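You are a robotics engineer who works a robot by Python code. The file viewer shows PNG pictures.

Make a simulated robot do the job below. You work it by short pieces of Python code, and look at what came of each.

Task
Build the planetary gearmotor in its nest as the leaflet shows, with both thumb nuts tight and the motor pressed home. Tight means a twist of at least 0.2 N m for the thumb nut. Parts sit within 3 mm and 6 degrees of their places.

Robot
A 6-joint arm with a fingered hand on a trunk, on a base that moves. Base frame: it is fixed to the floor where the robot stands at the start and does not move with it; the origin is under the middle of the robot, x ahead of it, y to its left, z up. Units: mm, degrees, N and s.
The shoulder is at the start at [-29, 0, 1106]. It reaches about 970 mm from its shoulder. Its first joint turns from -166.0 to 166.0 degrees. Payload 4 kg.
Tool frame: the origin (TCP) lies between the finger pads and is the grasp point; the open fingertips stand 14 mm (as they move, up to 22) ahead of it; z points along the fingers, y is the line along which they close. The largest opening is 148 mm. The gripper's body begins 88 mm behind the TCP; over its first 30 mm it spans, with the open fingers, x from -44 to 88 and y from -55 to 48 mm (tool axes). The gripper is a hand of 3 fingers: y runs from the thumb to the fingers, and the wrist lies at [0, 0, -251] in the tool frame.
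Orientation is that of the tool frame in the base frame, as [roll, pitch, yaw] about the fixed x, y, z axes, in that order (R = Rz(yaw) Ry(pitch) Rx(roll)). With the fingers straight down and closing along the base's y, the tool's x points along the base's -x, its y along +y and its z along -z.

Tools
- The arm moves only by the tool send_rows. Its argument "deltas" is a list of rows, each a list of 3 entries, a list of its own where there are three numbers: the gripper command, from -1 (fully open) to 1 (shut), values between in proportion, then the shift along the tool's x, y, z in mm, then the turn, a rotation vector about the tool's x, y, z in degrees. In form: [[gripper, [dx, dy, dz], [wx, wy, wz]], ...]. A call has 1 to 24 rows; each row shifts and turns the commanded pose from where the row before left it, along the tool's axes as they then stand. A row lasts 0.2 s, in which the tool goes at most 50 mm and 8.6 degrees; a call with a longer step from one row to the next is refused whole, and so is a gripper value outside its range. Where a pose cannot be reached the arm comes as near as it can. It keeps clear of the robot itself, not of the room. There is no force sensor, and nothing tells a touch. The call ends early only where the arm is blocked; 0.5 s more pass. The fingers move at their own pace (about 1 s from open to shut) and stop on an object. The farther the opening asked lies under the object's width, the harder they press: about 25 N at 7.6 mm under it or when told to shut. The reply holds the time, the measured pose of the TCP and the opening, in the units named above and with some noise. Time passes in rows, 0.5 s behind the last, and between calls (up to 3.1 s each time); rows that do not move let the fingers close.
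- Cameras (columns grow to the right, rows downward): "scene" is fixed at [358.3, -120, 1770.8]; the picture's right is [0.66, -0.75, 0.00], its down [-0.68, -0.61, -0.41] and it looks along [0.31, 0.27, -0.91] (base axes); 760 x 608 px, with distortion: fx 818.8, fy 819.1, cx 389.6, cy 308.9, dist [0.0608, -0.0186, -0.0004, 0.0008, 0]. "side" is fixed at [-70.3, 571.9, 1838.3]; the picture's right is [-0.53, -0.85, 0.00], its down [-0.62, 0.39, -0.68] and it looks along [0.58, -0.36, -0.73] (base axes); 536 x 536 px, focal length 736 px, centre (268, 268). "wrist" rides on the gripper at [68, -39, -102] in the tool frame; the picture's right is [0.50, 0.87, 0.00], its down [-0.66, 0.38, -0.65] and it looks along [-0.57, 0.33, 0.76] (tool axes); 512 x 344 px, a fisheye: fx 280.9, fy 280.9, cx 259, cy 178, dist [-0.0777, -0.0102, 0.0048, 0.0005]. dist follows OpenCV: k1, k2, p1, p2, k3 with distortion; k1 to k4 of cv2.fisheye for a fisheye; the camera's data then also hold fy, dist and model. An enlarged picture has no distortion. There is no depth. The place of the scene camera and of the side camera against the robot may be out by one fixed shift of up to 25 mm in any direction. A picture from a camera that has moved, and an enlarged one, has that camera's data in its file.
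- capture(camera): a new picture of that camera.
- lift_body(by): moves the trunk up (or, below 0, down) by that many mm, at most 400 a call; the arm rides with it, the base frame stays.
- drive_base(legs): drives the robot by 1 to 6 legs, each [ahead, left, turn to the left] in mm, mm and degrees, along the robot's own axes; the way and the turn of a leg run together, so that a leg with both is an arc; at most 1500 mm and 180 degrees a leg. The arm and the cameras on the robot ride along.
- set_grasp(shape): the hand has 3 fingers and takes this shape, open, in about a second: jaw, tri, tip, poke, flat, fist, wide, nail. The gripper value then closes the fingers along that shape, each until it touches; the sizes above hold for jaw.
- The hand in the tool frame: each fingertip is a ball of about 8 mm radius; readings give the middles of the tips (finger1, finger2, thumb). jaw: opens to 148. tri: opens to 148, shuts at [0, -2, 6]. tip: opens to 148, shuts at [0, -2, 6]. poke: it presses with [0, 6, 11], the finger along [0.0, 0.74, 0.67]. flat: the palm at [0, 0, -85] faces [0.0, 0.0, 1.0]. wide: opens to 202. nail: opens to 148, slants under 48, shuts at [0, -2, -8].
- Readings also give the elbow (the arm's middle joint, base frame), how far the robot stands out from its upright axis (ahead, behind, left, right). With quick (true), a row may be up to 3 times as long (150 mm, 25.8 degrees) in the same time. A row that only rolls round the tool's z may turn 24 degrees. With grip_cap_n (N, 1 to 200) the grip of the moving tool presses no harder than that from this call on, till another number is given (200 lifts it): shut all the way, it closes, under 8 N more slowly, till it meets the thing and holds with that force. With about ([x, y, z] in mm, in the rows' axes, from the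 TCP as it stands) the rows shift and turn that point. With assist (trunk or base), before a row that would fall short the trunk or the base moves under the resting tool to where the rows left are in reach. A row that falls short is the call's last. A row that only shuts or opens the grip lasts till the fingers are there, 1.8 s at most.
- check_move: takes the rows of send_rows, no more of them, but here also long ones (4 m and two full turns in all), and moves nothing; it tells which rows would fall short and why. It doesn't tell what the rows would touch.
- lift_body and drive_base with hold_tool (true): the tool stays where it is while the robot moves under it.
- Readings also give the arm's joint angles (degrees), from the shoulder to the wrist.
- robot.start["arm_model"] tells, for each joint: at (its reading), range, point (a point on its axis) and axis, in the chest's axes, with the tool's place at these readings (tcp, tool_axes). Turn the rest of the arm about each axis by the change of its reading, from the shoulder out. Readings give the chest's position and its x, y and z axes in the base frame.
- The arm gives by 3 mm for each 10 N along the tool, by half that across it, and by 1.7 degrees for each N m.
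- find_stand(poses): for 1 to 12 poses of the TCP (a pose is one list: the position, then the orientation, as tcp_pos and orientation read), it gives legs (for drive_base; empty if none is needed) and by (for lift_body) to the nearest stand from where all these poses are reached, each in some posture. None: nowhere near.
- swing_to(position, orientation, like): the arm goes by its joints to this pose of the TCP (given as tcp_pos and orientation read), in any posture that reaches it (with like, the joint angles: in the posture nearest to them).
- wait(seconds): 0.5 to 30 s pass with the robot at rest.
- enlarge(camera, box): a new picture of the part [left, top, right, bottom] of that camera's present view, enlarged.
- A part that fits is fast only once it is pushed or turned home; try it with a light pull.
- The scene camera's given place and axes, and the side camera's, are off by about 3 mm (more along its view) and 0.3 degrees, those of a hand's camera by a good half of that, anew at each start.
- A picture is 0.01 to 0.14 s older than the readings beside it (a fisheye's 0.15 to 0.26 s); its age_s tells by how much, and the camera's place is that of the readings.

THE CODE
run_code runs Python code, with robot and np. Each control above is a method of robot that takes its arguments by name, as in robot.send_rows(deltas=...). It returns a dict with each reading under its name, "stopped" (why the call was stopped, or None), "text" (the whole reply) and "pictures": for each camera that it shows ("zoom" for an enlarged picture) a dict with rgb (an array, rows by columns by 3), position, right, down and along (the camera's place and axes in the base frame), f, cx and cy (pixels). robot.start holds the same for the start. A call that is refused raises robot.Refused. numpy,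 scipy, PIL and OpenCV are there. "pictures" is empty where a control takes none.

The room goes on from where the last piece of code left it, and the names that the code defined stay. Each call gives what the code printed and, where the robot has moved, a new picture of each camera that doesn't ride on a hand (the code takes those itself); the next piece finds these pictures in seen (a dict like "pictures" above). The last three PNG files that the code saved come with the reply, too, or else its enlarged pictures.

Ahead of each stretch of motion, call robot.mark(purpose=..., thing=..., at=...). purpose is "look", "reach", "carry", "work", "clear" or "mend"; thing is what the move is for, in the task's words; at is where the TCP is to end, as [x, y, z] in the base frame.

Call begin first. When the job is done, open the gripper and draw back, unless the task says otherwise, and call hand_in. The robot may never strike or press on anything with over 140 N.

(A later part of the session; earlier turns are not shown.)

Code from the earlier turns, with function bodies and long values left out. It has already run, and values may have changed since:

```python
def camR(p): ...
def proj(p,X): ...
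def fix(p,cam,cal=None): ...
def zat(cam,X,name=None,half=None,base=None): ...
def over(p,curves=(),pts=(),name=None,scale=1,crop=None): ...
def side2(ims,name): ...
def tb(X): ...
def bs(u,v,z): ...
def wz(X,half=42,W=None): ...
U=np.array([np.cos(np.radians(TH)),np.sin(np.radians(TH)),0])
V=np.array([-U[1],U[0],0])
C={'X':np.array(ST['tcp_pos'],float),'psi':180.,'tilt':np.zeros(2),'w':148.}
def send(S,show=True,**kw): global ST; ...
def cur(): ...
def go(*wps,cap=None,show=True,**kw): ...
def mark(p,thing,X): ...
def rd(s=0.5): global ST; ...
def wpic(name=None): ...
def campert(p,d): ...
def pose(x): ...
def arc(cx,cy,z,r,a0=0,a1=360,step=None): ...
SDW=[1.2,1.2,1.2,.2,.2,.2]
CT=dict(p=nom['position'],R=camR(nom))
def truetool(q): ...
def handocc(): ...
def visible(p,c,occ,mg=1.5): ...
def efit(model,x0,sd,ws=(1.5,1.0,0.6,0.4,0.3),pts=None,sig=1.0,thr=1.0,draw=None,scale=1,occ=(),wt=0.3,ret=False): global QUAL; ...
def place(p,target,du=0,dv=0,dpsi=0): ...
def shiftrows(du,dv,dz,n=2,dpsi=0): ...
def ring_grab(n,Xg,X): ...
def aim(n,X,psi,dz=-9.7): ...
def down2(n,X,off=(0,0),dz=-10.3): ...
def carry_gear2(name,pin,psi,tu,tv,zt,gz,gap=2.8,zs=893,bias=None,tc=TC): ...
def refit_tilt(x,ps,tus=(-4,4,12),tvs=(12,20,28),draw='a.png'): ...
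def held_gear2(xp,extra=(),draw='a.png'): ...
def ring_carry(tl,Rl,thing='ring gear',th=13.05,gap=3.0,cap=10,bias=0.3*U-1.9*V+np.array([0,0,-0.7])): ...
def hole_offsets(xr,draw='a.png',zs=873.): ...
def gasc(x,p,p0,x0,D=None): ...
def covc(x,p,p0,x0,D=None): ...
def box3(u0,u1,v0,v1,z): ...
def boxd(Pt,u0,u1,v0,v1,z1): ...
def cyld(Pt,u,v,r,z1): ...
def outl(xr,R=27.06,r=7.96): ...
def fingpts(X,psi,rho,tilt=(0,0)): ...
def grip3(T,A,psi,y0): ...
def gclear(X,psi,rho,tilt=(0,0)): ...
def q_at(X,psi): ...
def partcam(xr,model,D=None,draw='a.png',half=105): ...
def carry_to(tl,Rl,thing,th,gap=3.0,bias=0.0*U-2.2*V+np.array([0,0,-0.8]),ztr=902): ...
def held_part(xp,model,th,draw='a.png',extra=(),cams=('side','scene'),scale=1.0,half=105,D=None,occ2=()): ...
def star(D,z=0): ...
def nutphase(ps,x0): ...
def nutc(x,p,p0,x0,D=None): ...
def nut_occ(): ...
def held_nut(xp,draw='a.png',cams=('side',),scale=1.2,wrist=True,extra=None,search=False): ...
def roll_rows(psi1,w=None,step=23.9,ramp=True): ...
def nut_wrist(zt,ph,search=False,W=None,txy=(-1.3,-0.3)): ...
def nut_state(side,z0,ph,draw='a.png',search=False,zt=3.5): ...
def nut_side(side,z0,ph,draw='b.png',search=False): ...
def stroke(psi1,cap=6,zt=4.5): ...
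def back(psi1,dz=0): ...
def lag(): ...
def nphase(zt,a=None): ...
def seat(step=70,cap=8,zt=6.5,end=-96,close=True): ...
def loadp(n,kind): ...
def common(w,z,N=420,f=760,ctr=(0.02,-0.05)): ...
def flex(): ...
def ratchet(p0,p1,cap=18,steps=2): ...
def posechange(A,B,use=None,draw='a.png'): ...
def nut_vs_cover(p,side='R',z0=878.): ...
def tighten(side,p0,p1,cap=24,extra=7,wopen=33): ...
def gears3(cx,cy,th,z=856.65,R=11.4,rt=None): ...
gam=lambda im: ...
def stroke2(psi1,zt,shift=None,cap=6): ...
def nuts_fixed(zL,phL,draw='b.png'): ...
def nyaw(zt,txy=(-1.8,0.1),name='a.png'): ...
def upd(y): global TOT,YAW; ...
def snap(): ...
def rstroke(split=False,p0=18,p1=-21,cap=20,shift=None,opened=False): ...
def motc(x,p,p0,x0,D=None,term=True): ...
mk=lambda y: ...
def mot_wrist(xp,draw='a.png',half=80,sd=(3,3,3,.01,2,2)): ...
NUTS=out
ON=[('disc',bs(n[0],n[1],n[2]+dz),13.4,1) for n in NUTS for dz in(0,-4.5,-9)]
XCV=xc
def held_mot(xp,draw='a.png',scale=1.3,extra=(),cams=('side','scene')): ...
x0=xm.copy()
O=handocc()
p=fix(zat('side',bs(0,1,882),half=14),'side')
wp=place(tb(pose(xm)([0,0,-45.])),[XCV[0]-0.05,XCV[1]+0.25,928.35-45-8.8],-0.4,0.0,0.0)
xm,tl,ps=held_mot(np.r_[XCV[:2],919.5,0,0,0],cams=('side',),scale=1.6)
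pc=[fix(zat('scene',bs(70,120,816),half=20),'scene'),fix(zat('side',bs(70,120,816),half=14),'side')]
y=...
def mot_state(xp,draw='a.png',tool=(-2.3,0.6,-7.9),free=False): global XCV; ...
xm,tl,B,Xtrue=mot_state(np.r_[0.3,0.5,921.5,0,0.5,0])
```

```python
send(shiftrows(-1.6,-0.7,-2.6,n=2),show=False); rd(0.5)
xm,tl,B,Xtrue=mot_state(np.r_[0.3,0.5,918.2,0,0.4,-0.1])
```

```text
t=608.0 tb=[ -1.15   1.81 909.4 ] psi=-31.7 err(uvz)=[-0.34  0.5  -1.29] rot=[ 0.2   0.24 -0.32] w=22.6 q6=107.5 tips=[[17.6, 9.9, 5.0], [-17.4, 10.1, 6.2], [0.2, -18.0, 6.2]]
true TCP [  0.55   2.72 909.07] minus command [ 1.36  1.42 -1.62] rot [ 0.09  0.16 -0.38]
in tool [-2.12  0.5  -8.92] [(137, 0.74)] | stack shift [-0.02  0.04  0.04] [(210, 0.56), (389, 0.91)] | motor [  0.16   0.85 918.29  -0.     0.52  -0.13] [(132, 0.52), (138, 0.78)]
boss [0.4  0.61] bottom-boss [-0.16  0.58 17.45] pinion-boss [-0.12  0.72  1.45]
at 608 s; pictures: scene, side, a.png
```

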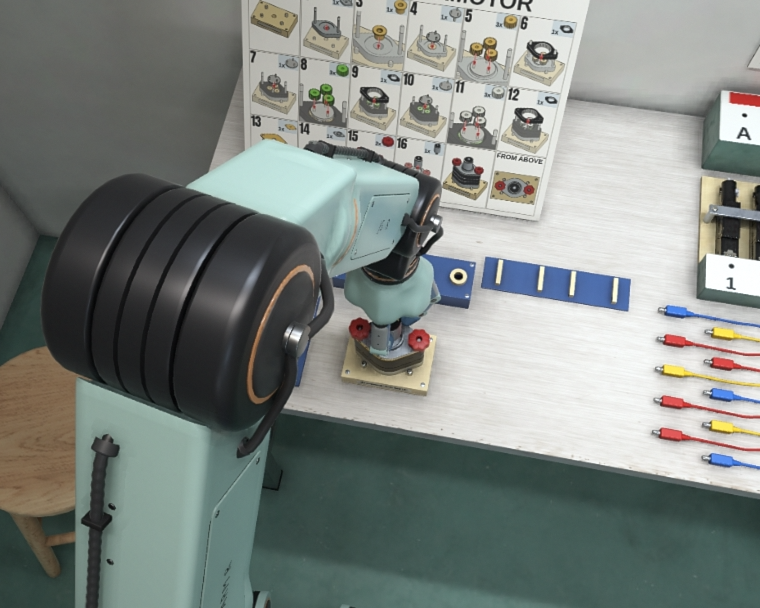

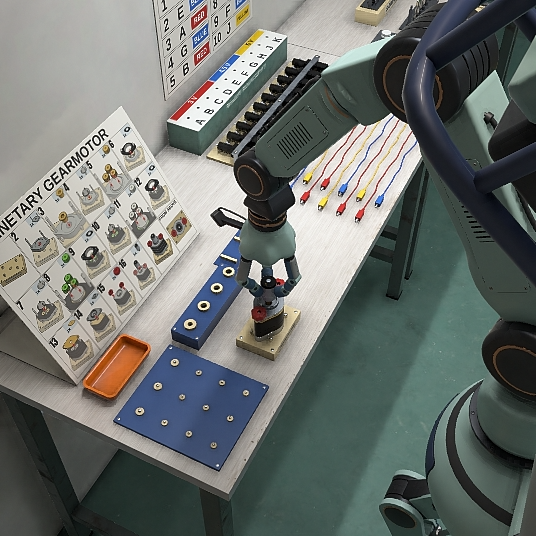

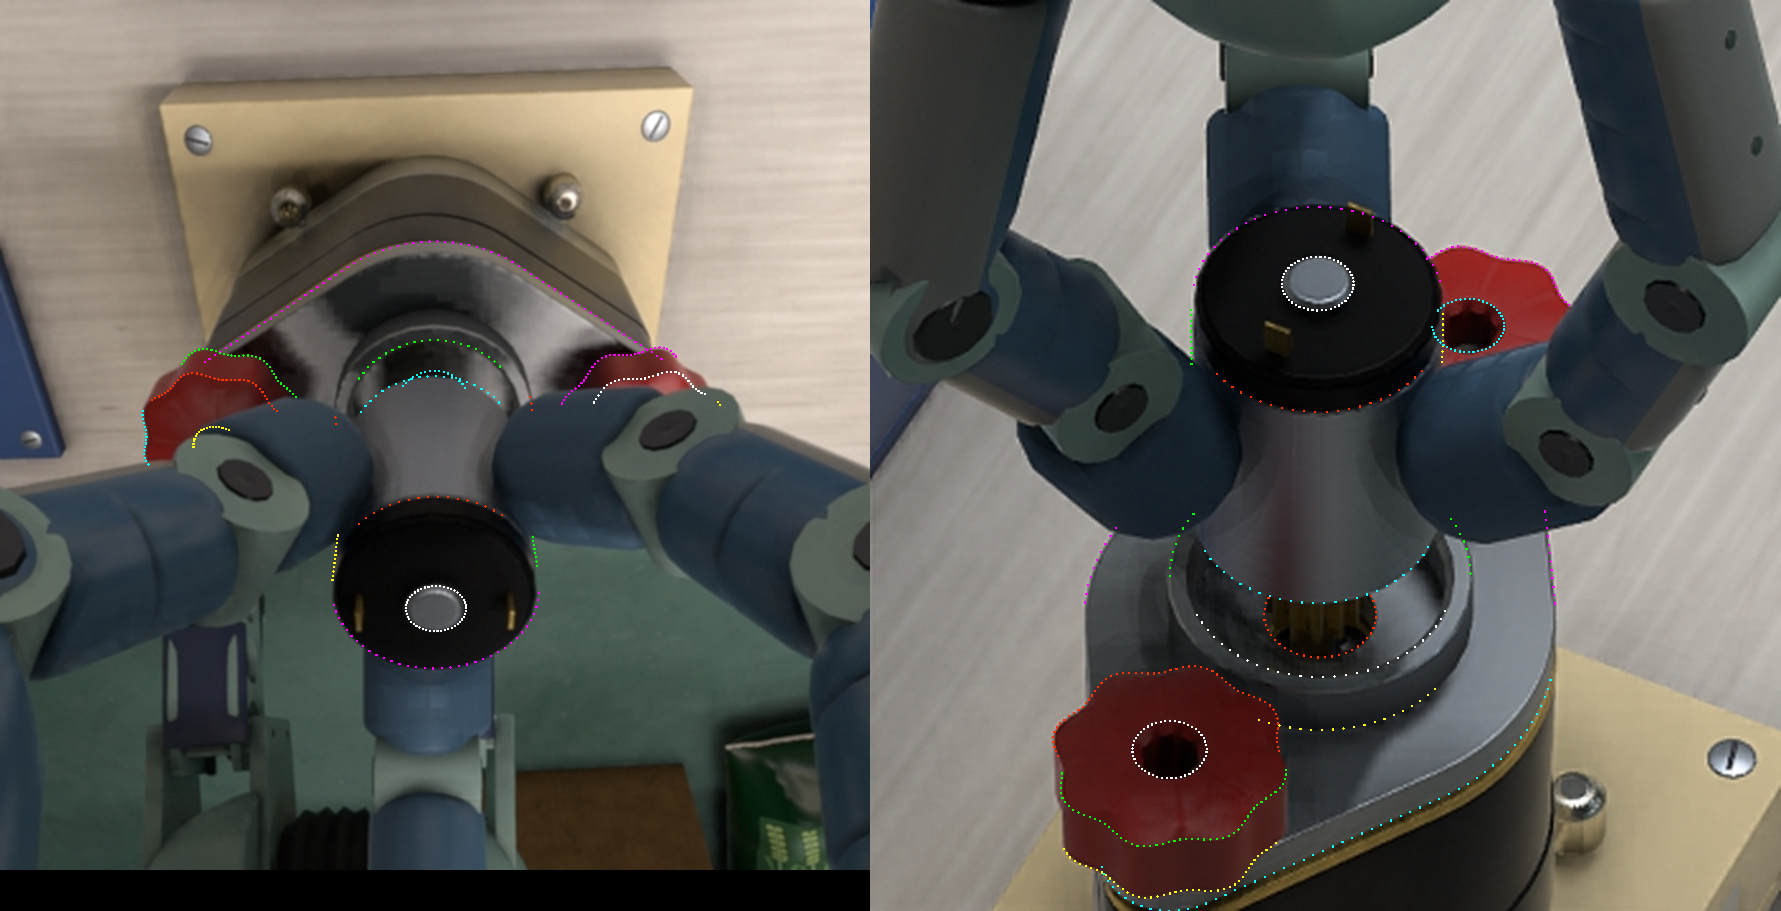

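```python
import inspect
mark('carry','motor',C['X']+[0,0,-17.5])
s=cur()
def row(s,du=0,dv=0,dz=0,dpsi=0,w=None,dt=(0,0)):
    r=np.array(s,float).copy(); r[:3]+=du*U+dv*V+np.array([0,0,dz]); r[3]+=dpsi; r[4:6]+=dt
    if w is not None: r[6]=w
    return r
send([row(s,0.05,-0.55,-1.5),row(s,0.1,-0.6,-4),row(s,0.1,-0.6,-6.5),row(s,0.1,-0.6,-8.5)])
x,tl,B,Xt=mot_state(np.r_[0.3,0.3,909.8,0,0.5,0])
```

```text
t=609.1 tb=[ -2.53   0.89 901.3 ] psi=-31.7 err(uvz)=[-1.82  0.18 -0.89] rot=[ 0.28  0.19 -0.32] w=21.7 q6=107.5 tips=[[17.6, 9.9, 5.0], [-17.4, 10.1, 6.2], [0.2, -18.0, 6.2]]
true TCP [  0.39   1.6  900.66] minus command [ 1.1   0.9  -1.53] rot [ 0.19  0.11 -0.36]
in tool [-2.18  0.5  -8.79] [(138, 0.73)] | stack shift [-0.02  0.04  0.02] [(168, 0.58), (380, 0.87)] | motor [ -0.31  -0.74 909.13  -0.     0.61  -0.32] [(134, 0.75), (136, 0.39)]
boss [0.39 0.61] bottom-boss [-0.49 -0.95  8.29] pinion-boss [-0.4  -0.78 -7.71]
at 609 s; pictures: scene, side, a.png
```

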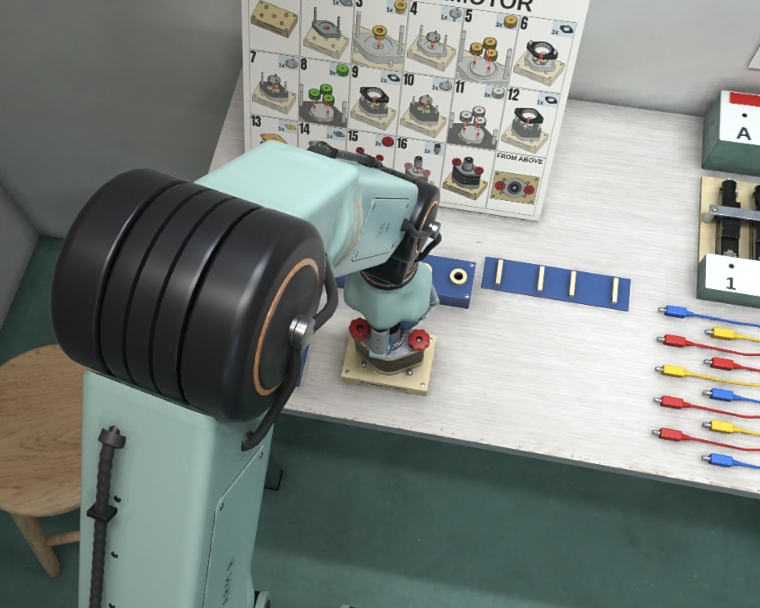

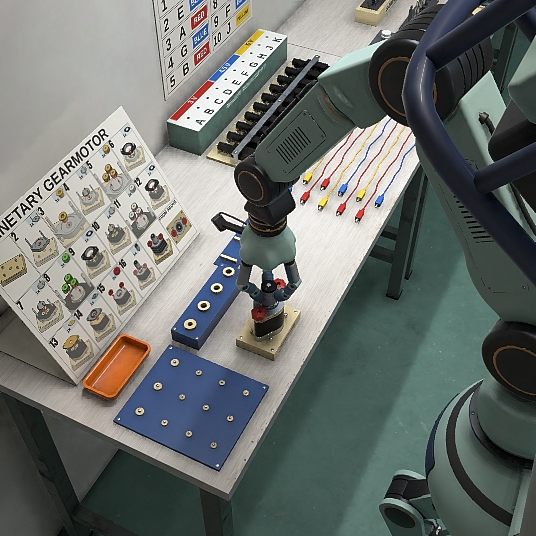

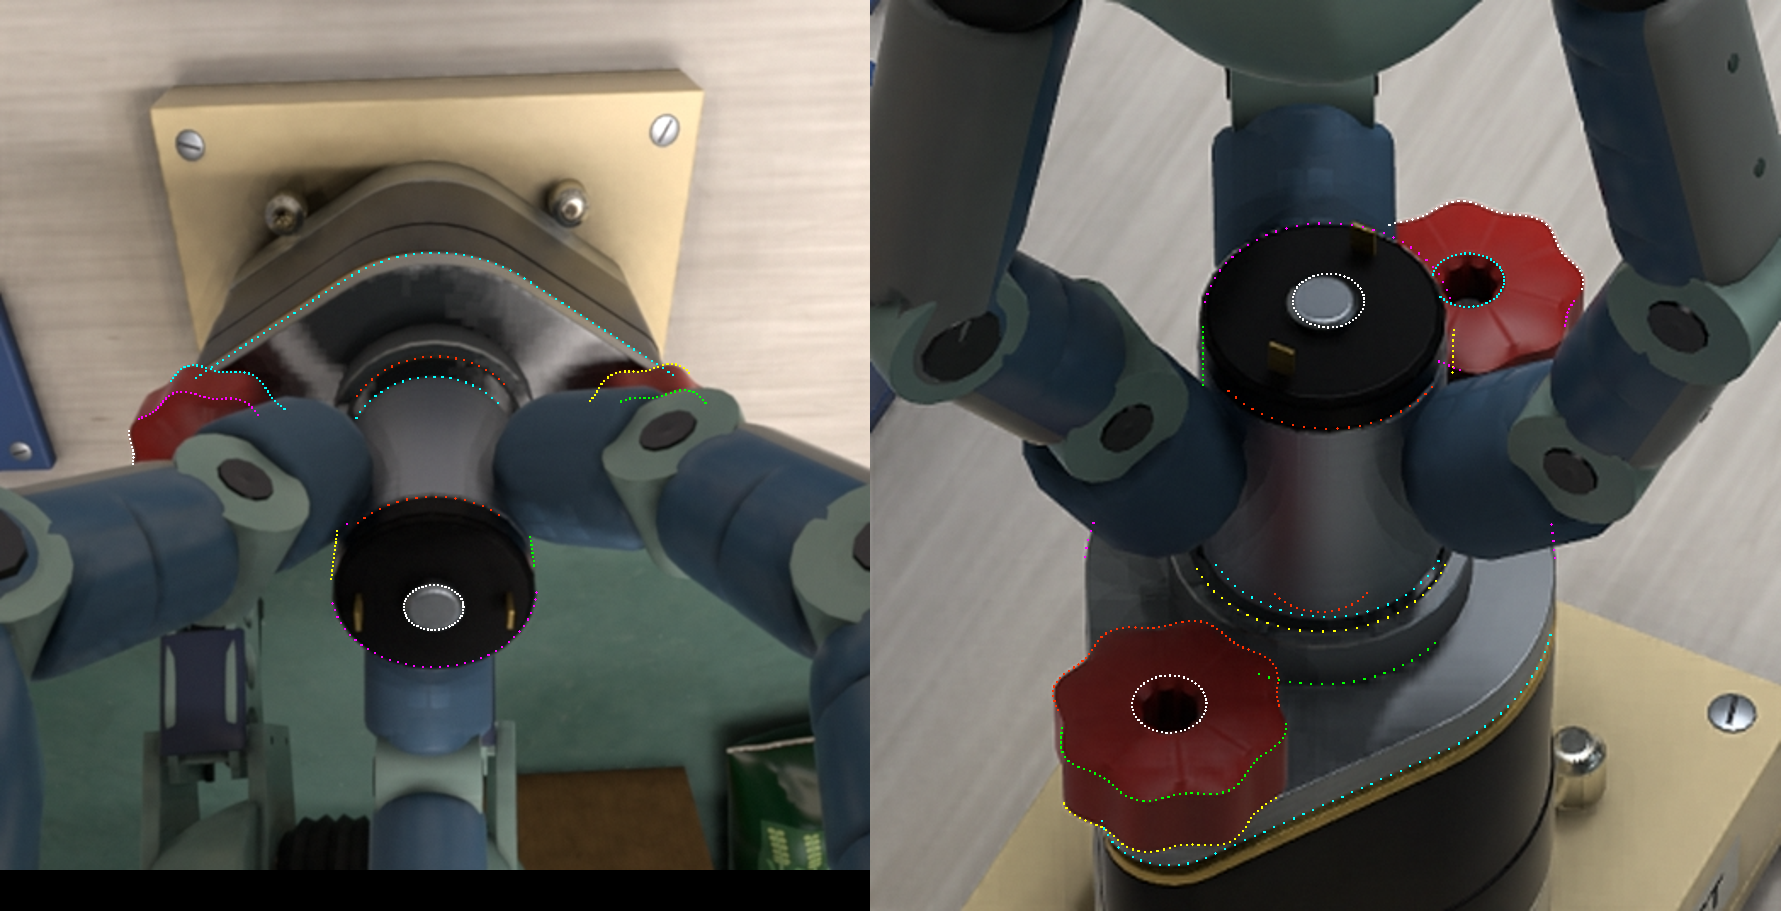

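```python
s=cur()
send([row(s,0.4,0.7,-0.3,dt=(-0.2,0.1)),row(s,0.45,0.75,-1.5,dt=(-0.3,0.15)),row(s,0.45,0.75,-3,dt=(-0.3,0.15)),row(s,0.45,0.75,-4.5,dt=(-0.3,0.15))])
x,tl,B,Xt=mot_state(np.r_[0.3,0.3,904.8,0,0.3,0],tool=tuple(tl))
```

```text
t=610.1 tb=[  0.11   1.39 896.6 ] psi=-31.7 err(uvz)=[ 0.37 -0.06 -1.09] rot=[ 0.08 -0.04 -0.32] w=21.7 q6=108.6 tips=[[17.6, 9.9, 5.0], [-17.4, 10.1, 6.2], [0.2, -18.0, 6.2]]
true TCP [  1.22   1.84 894.76] minus command [ 1.48  0.38 -2.93] rot [ 0.05 -0.21 -0.24]
in tool [-2.35  0.64 -8.51] [(133, 0.78)] | stack shift [0.05 0.08 0.04] [(146, 0.68), (385, 0.89)] | motor [  0.5    0.81 904.62  -0.     0.35  -2.43] [(107, 0.64), (108, 0.57)]
boss [0.46 0.64] bottom-boss [1.6  0.39 3.81] pinion-boss [  2.28   0.49 -12.18]
at 610 s; pictures: scene, side, a.png
```

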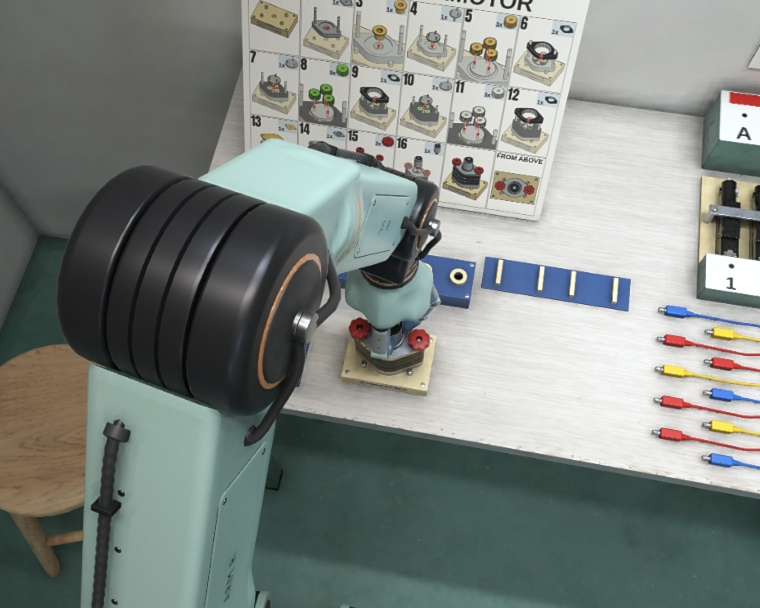

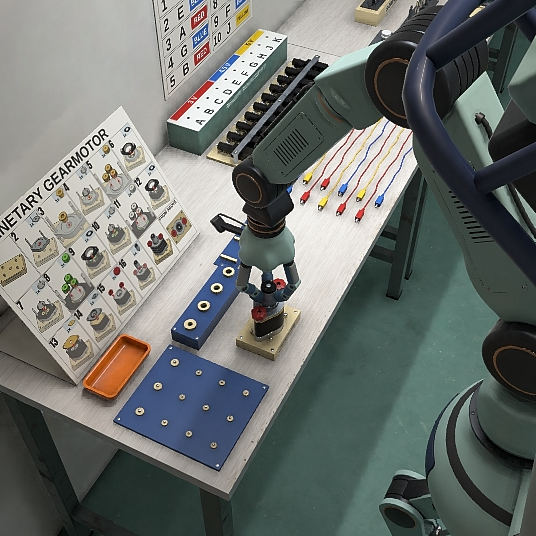

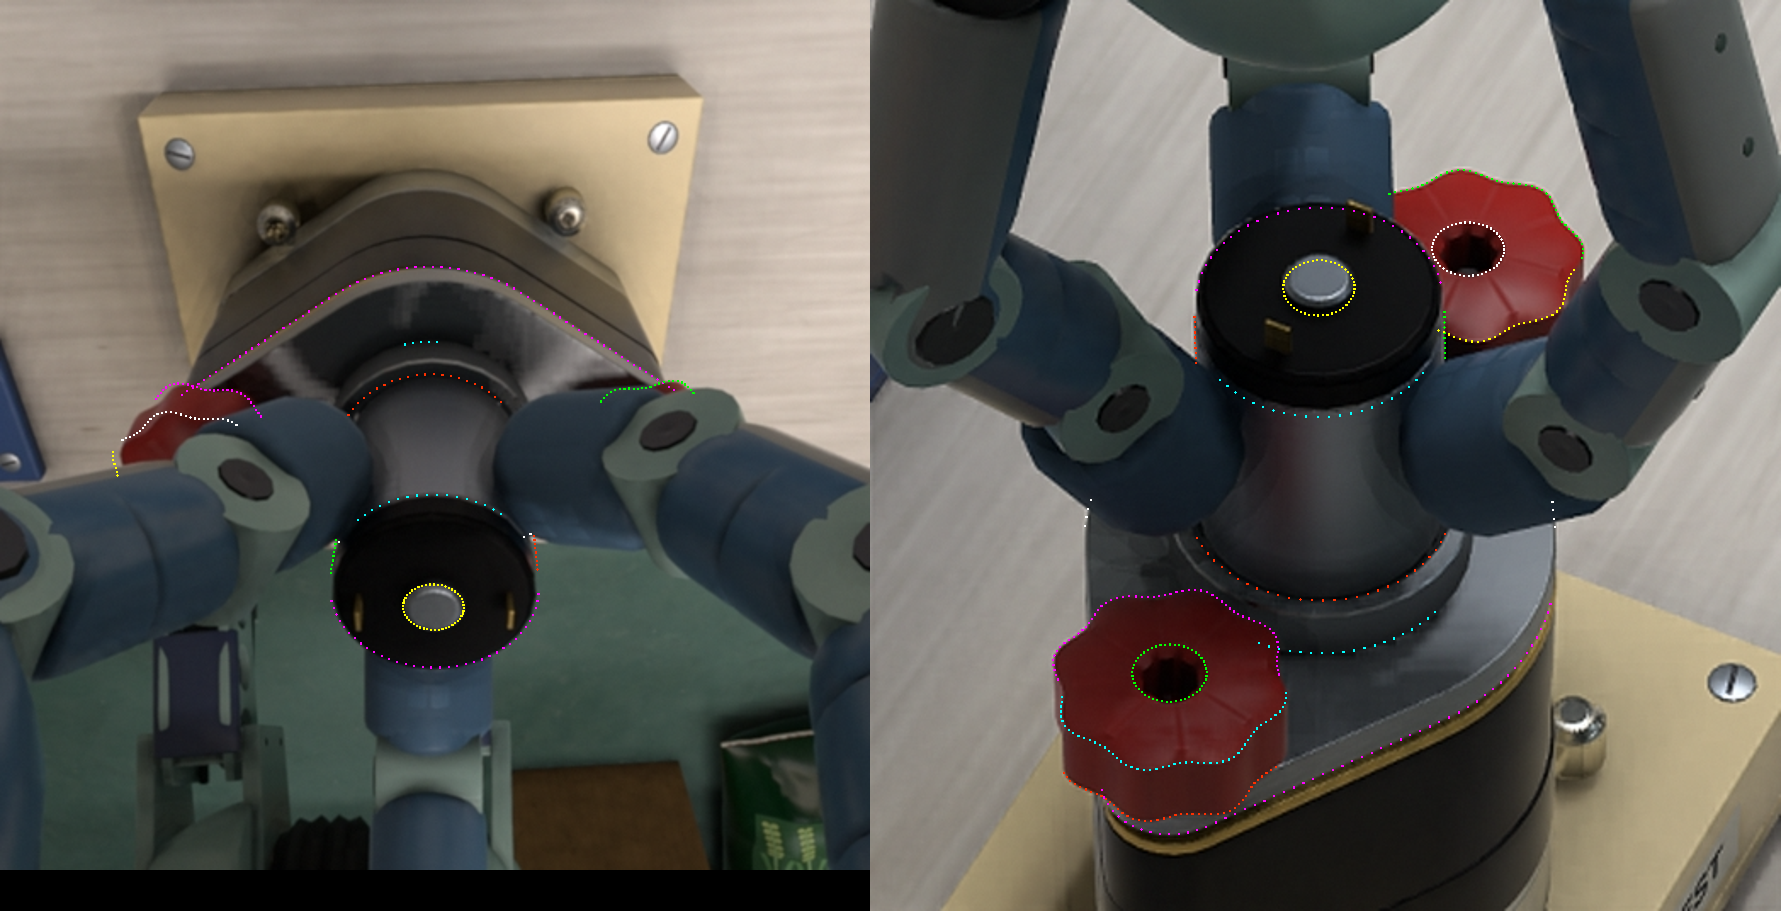

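```python
mark('work','motor',C['X']+[0,0,-6.5])
s=cur()
send([row(s,-0.2,0,-1.5),row(s,-0.3,0,-3),row(s,-0.3,0,-4.5),row(s,-0.3,0,-5.7),row(s,-0.3,0,-6.7)],grip_cap_n=22)
x,tl,B,Xt=mot_state(np.r_[0.4,0.6,901.5,0,0.2,0],tool=tuple(tl))
```

```text
t=611.2 tb=[ -1.67   1.54 892.6 ] psi=-31.6 err(uvz)=[-1.11  0.08  1.61] rot=[ 0.03 -0.12 -0.22] w=22.9 q6=108.8 tips=[[16.8, 10.2, 4.1], [-17.6, 10.1, 4.7], [-0.4, -16.9, 5.1]]
true TCP [  1.67   2.27 889.5 ] minus command [ 2.23  0.81 -1.48] rot [ 0.2  -0.15 -0.36]
in tool [-2.48  0.75 -9.34] [(129, 0.75)] | stack shift [0.11 0.15 0.11] [(123, 0.73), (406, 0.91)] | motor [  0.95   1.25 900.37   0.     0.86  -0.73] [(111, 0.56), (114, 0.38)]
boss [0.52 0.72] bottom-boss [ 0.91  1.09 -0.47] pinion-boss [  1.11   1.33 -16.47]
at 611 s; pictures: scene, side, a.png
```

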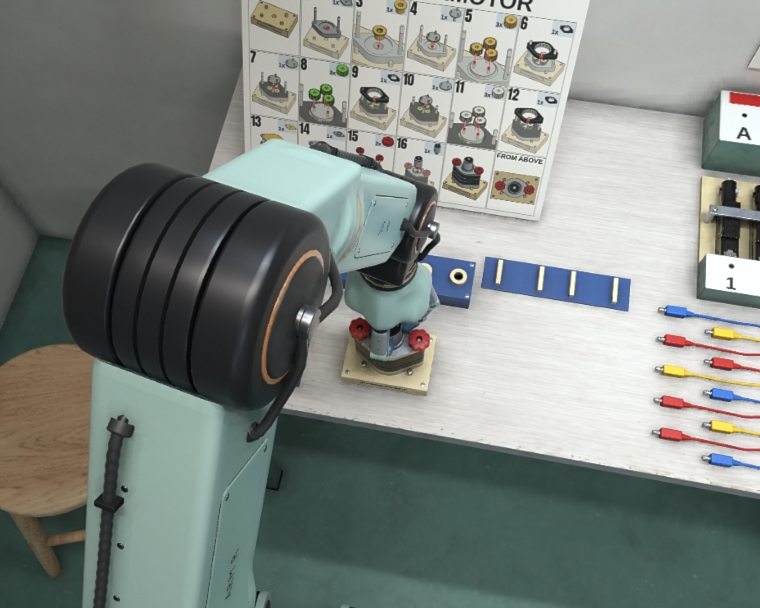

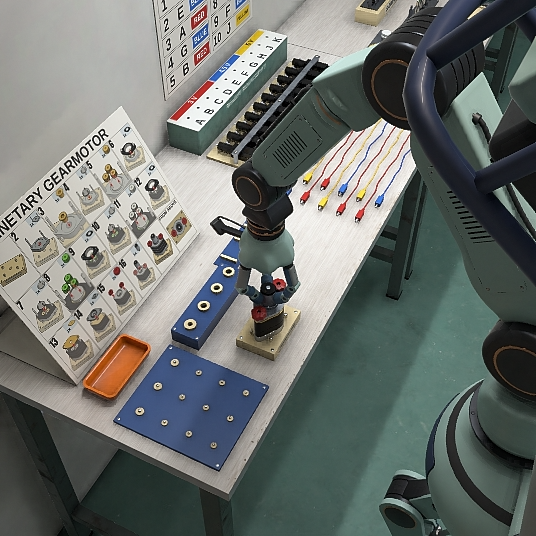

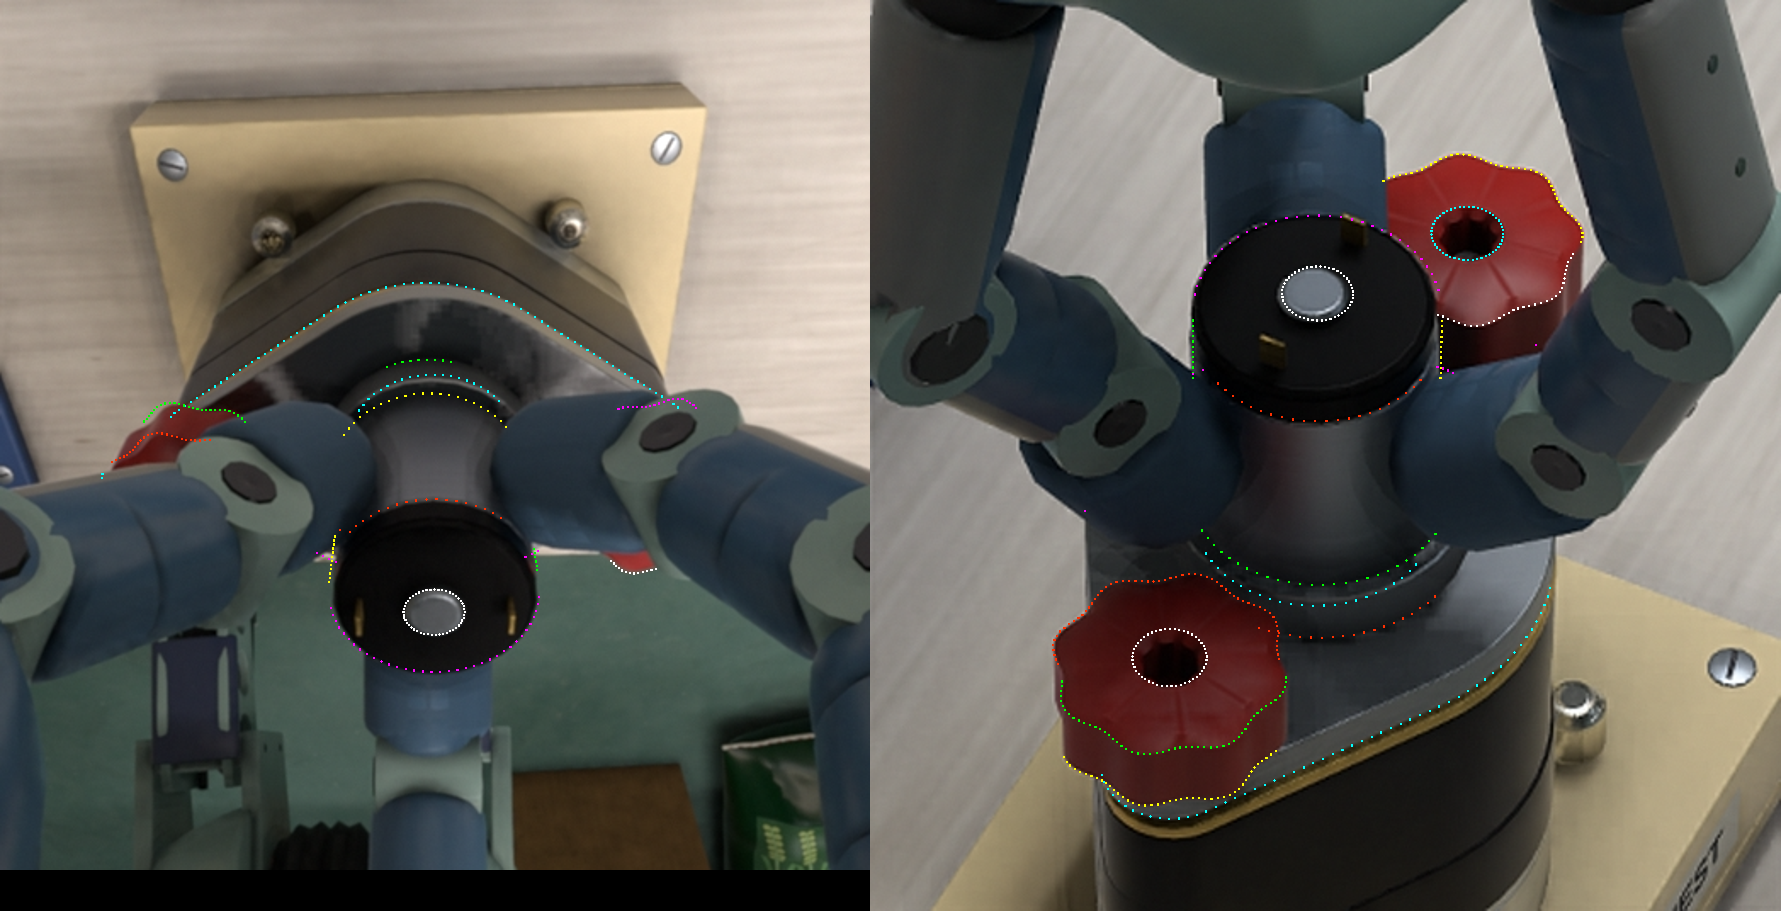

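```python
s=cur()
send([row(s,-0.3,-0.2,-1.5),row(s,-0.5,-0.3,-3),row(s,-0.5,-0.3,-4.5),row(s,-0.5,-0.3,-4.5)])
x,tl,B,Xt=mot_state(np.r_[0.5,0.7,900.3,0,0.2,0],tool=tuple(tl))
```

```text
t=612.0 tb=[ -0.98   1.71 892.2 ] psi=-31.6 err(uvz)=[0.08 0.55 5.71] rot=[ 0.11 -0.18 -0.22] w=23.5 q6=108.9 tips=[[16.8, 10.2, 4.1], [-17.3, 11.3, 5.4], [0.3, -16.1, 5.1]]
true TCP [  0.95   1.99 889.14] minus command [2.   0.83 2.65] rot [ 0.31 -0.27 -0.34]
in tool [ -2.07   1.17 -10.07] [(136, 0.68)] | stack shift [0.08 0.15 0.14] [(112, 0.69), (391, 0.9)] | motor [  0.76   0.9  900.52   0.    -0.07  -0.57] [(117, 0.58), (127, 0.8)]
boss [0.49 0.71] bottom-boss [ 0.64  0.14 -0.32] pinion-boss [  0.8    0.13 -16.32]
at 612 s; pictures: scene, side, a.png
```

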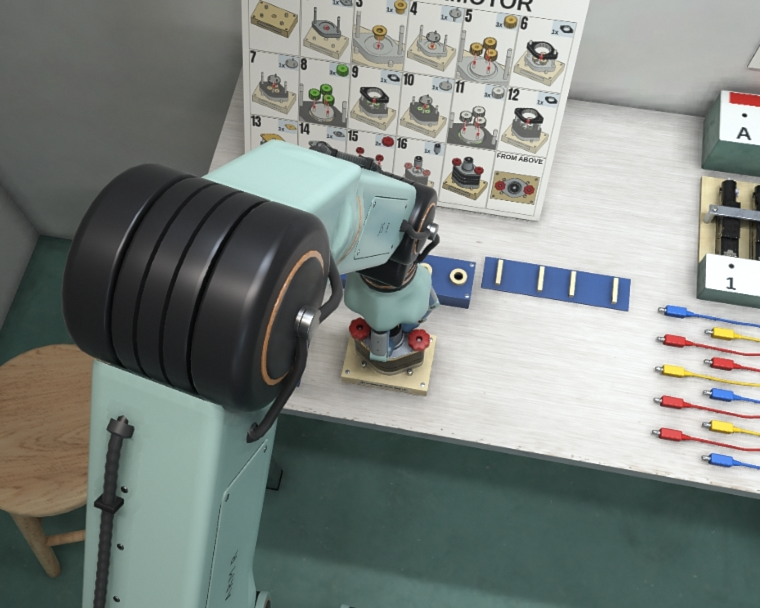

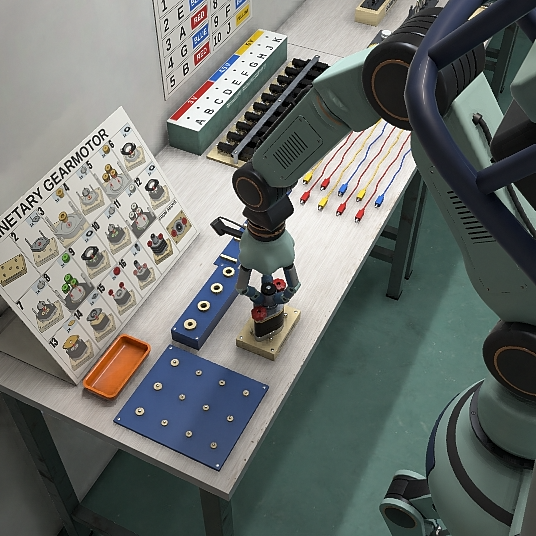

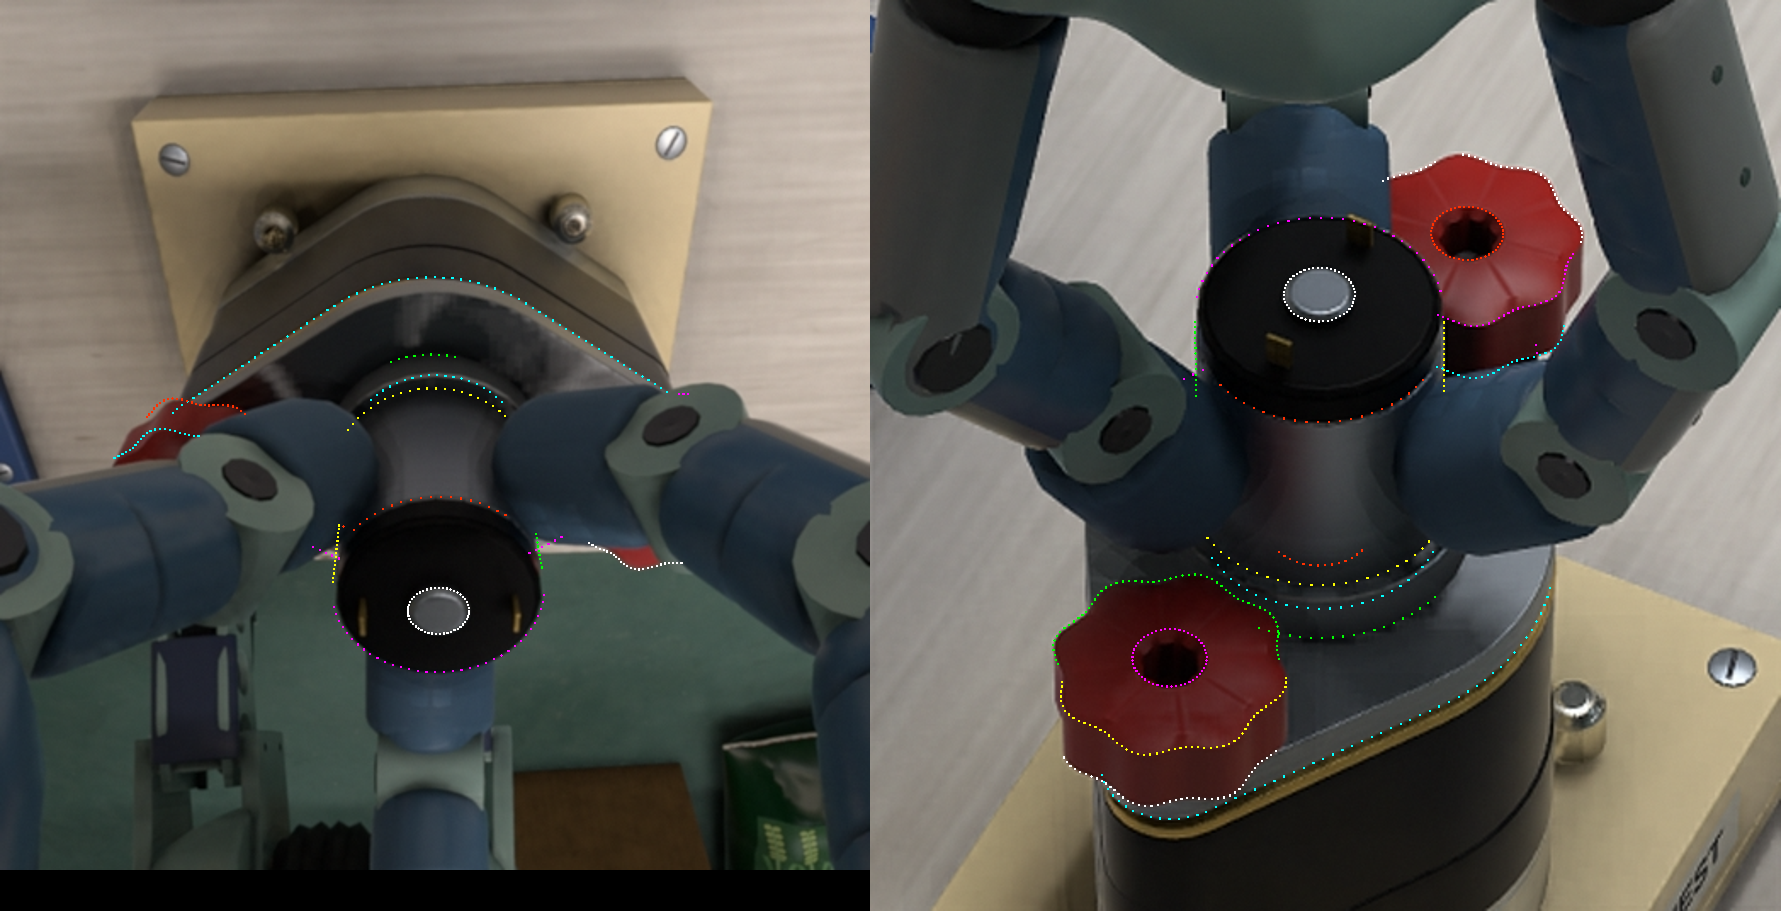

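```python
import cv2
PB=bs(0,0,860)
def sz(): return fix(zat('side',PB,half=44),'side')
def shift_at(a,b,X,r=18):
    u,v=proj(a,X); u=int(round(u)); v=int(round(v))
    ga=cv2.cvtColor(a['rgb'],cv2.COLOR_RGB2GRAY).astype(np.float32); gb=cv2.cvtColor(b['rgb'],cv2.COLOR_RGB2GRAY).astype(np.float32)
    T=ga[v-r:v+r+1,u-r:u+r+1]; m=22; S=gb[max(v-r-m,0):v+r+m+1,max(u-r-m,0):u+r+m+1]
    R=cv2.matchTemplate(S,T,cv2.TM_CCOEFF_NORMED); j,i=np.unravel_index(R.argmax(),R.shape)
    def sp(l,c,r_): return 0.5*(l-r_)/(l-2*c+r_)
    di=sp(*R[j,i-1:i+2]) if 0<i<R.shape[1]-1 else 0; dj=sp(*R[j-1:j+2,i]) if 0<j<R.shape[0]-1 else 0
    d=np.array([i+di+max(u-r-m,0)-(u-r),j+dj+max(v-r-m,0)-(v-r)])
    pz=np.array(proj(a,X+np.array([0,0,1.])))-np.array(proj(a,X))
    return np.round(d,2),round(float(R.max()),2),'as dz',round(float(d[1]/pz[1]),2)
def cmp(a,b):
    for n,X,r in(('motor top',bs(0.5,0.7,902),26),('left nut',bs(-36,1.2,878),34),('right nut',bs(36,-0.8,878),14),('ring edge',bs(-47,0,845),26)):
        try: print(n,shift_at(a,b,X,r))
        except Exception as e: print(n,e)
A0=sz(); print(A0['rgb'].shape)
mark('work','motor',C['X']+[0,0,10])
s=cur()
send([row(s,0,0,3),row(s,0,0,6),row(s,0,0,8),row(s,0,0,9.7)])
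A1=sz(); cmp(A0,A1)
from PIL import Image
Image.fromarray(np.hstack([A0['rgb'],A1['rgb']])).save('b.png')
```

```text
(536, 536, 3)
t=613.1 tb=[ -2.18   1.85 895.2 ] psi=-31.6 err(uvz)=[-1.12  0.69 -0.99] rot=[ 0.03 -0.12 -0.22] w=23.1 q6=108.8 tips=[[16.4, 9.0, 4.6], [-17.9, 10.4, 4.9], [-0.5, -16.8, 5.2]]
motor top (array([-1.51, -6.7 ]), 0.98, 'as dz', 2.84)
left nut (array([0.06, 0.07]), 0.97, 'as dz', -0.03)
right nut (array([ 0.06, -0.06]), 0.99, 'as dz', 0.03)
ring edge (array([-0.  , -0.01]), 1.0, 'as dz', 0.0)
at 613 s; pictures: scene, side, b.png
```

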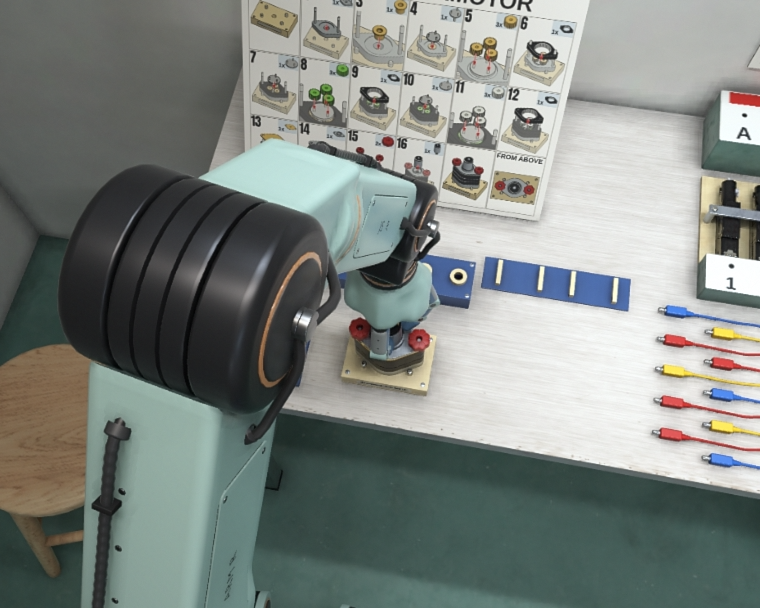

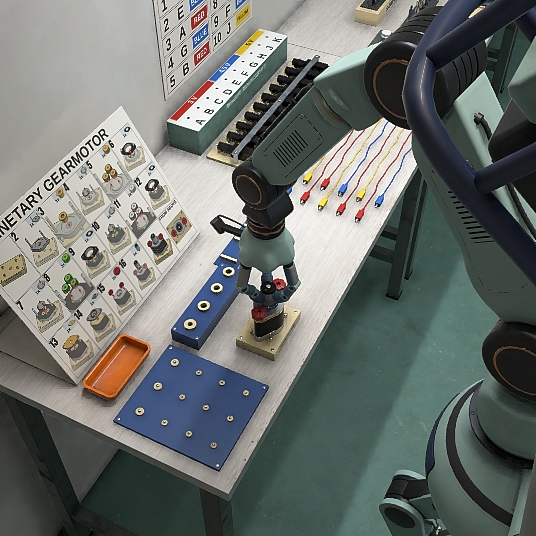

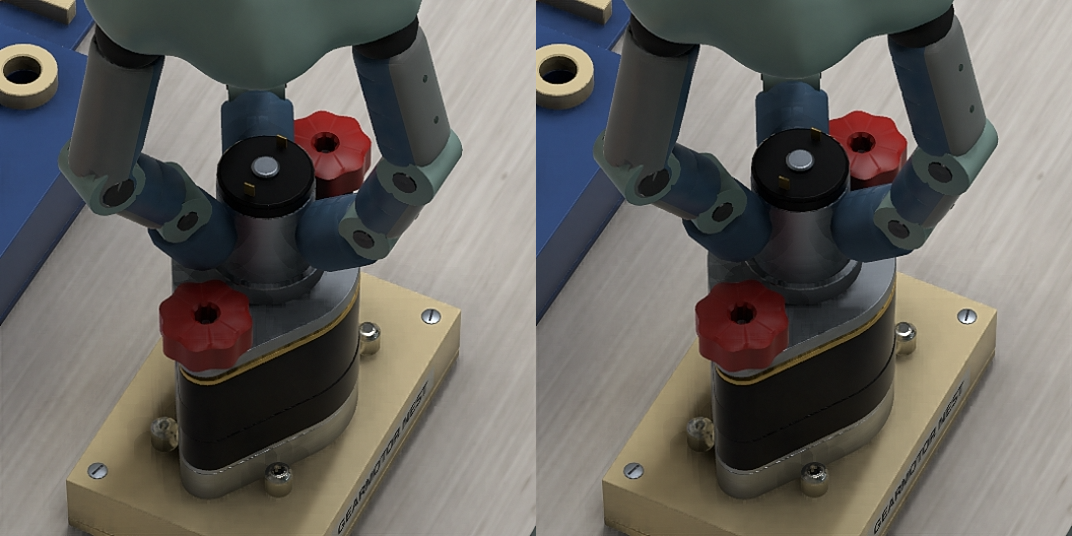

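```python
import os
print(sorted(os.listdir('.'))[:80])
print(len(os.listdir('pics')), sorted(os.listdir('pics'))[:20])
z1=robot.enlarge(camera='side',box=[95,205,205,315])['pictures']['zoom']
z2=robot.enlarge(camera='scene',box=[385,125,550,225])['pictures']['zoom']
Image.fromarray(z1['rgb']).resize((1072,1072),Image.LANCZOS).save('a.png'); Image.fromarray(z2['rgb']).resize((z2['rgb'].shape[1]*2,z2['rgb'].shape[0]*2),Image.LANCZOS).save('b.png')
```

```text
['.link', '.mark', '.new', '.shown', 'a.png', 'b.png', 'c.png', 'now.json', 'pics', 'printed.txt']
4400 ['000_scene.json', '000_scene.png', '000_side.json', '000_side.png', '000_wrist.json', '000_wrist.png', '001_scene.json', '001_scene.png', '001_side.json', '001_side.png', '002_zoom.json', '002_zoom.png', '003_zoom.json', '003_zoom.png', '004_zoom.json', '004_zoom.png', '005_zoom.json', '005_zoom.png', '006_zoom.json', '006_zoom.png']
at 613 s; pictures: a.png, b.png
```

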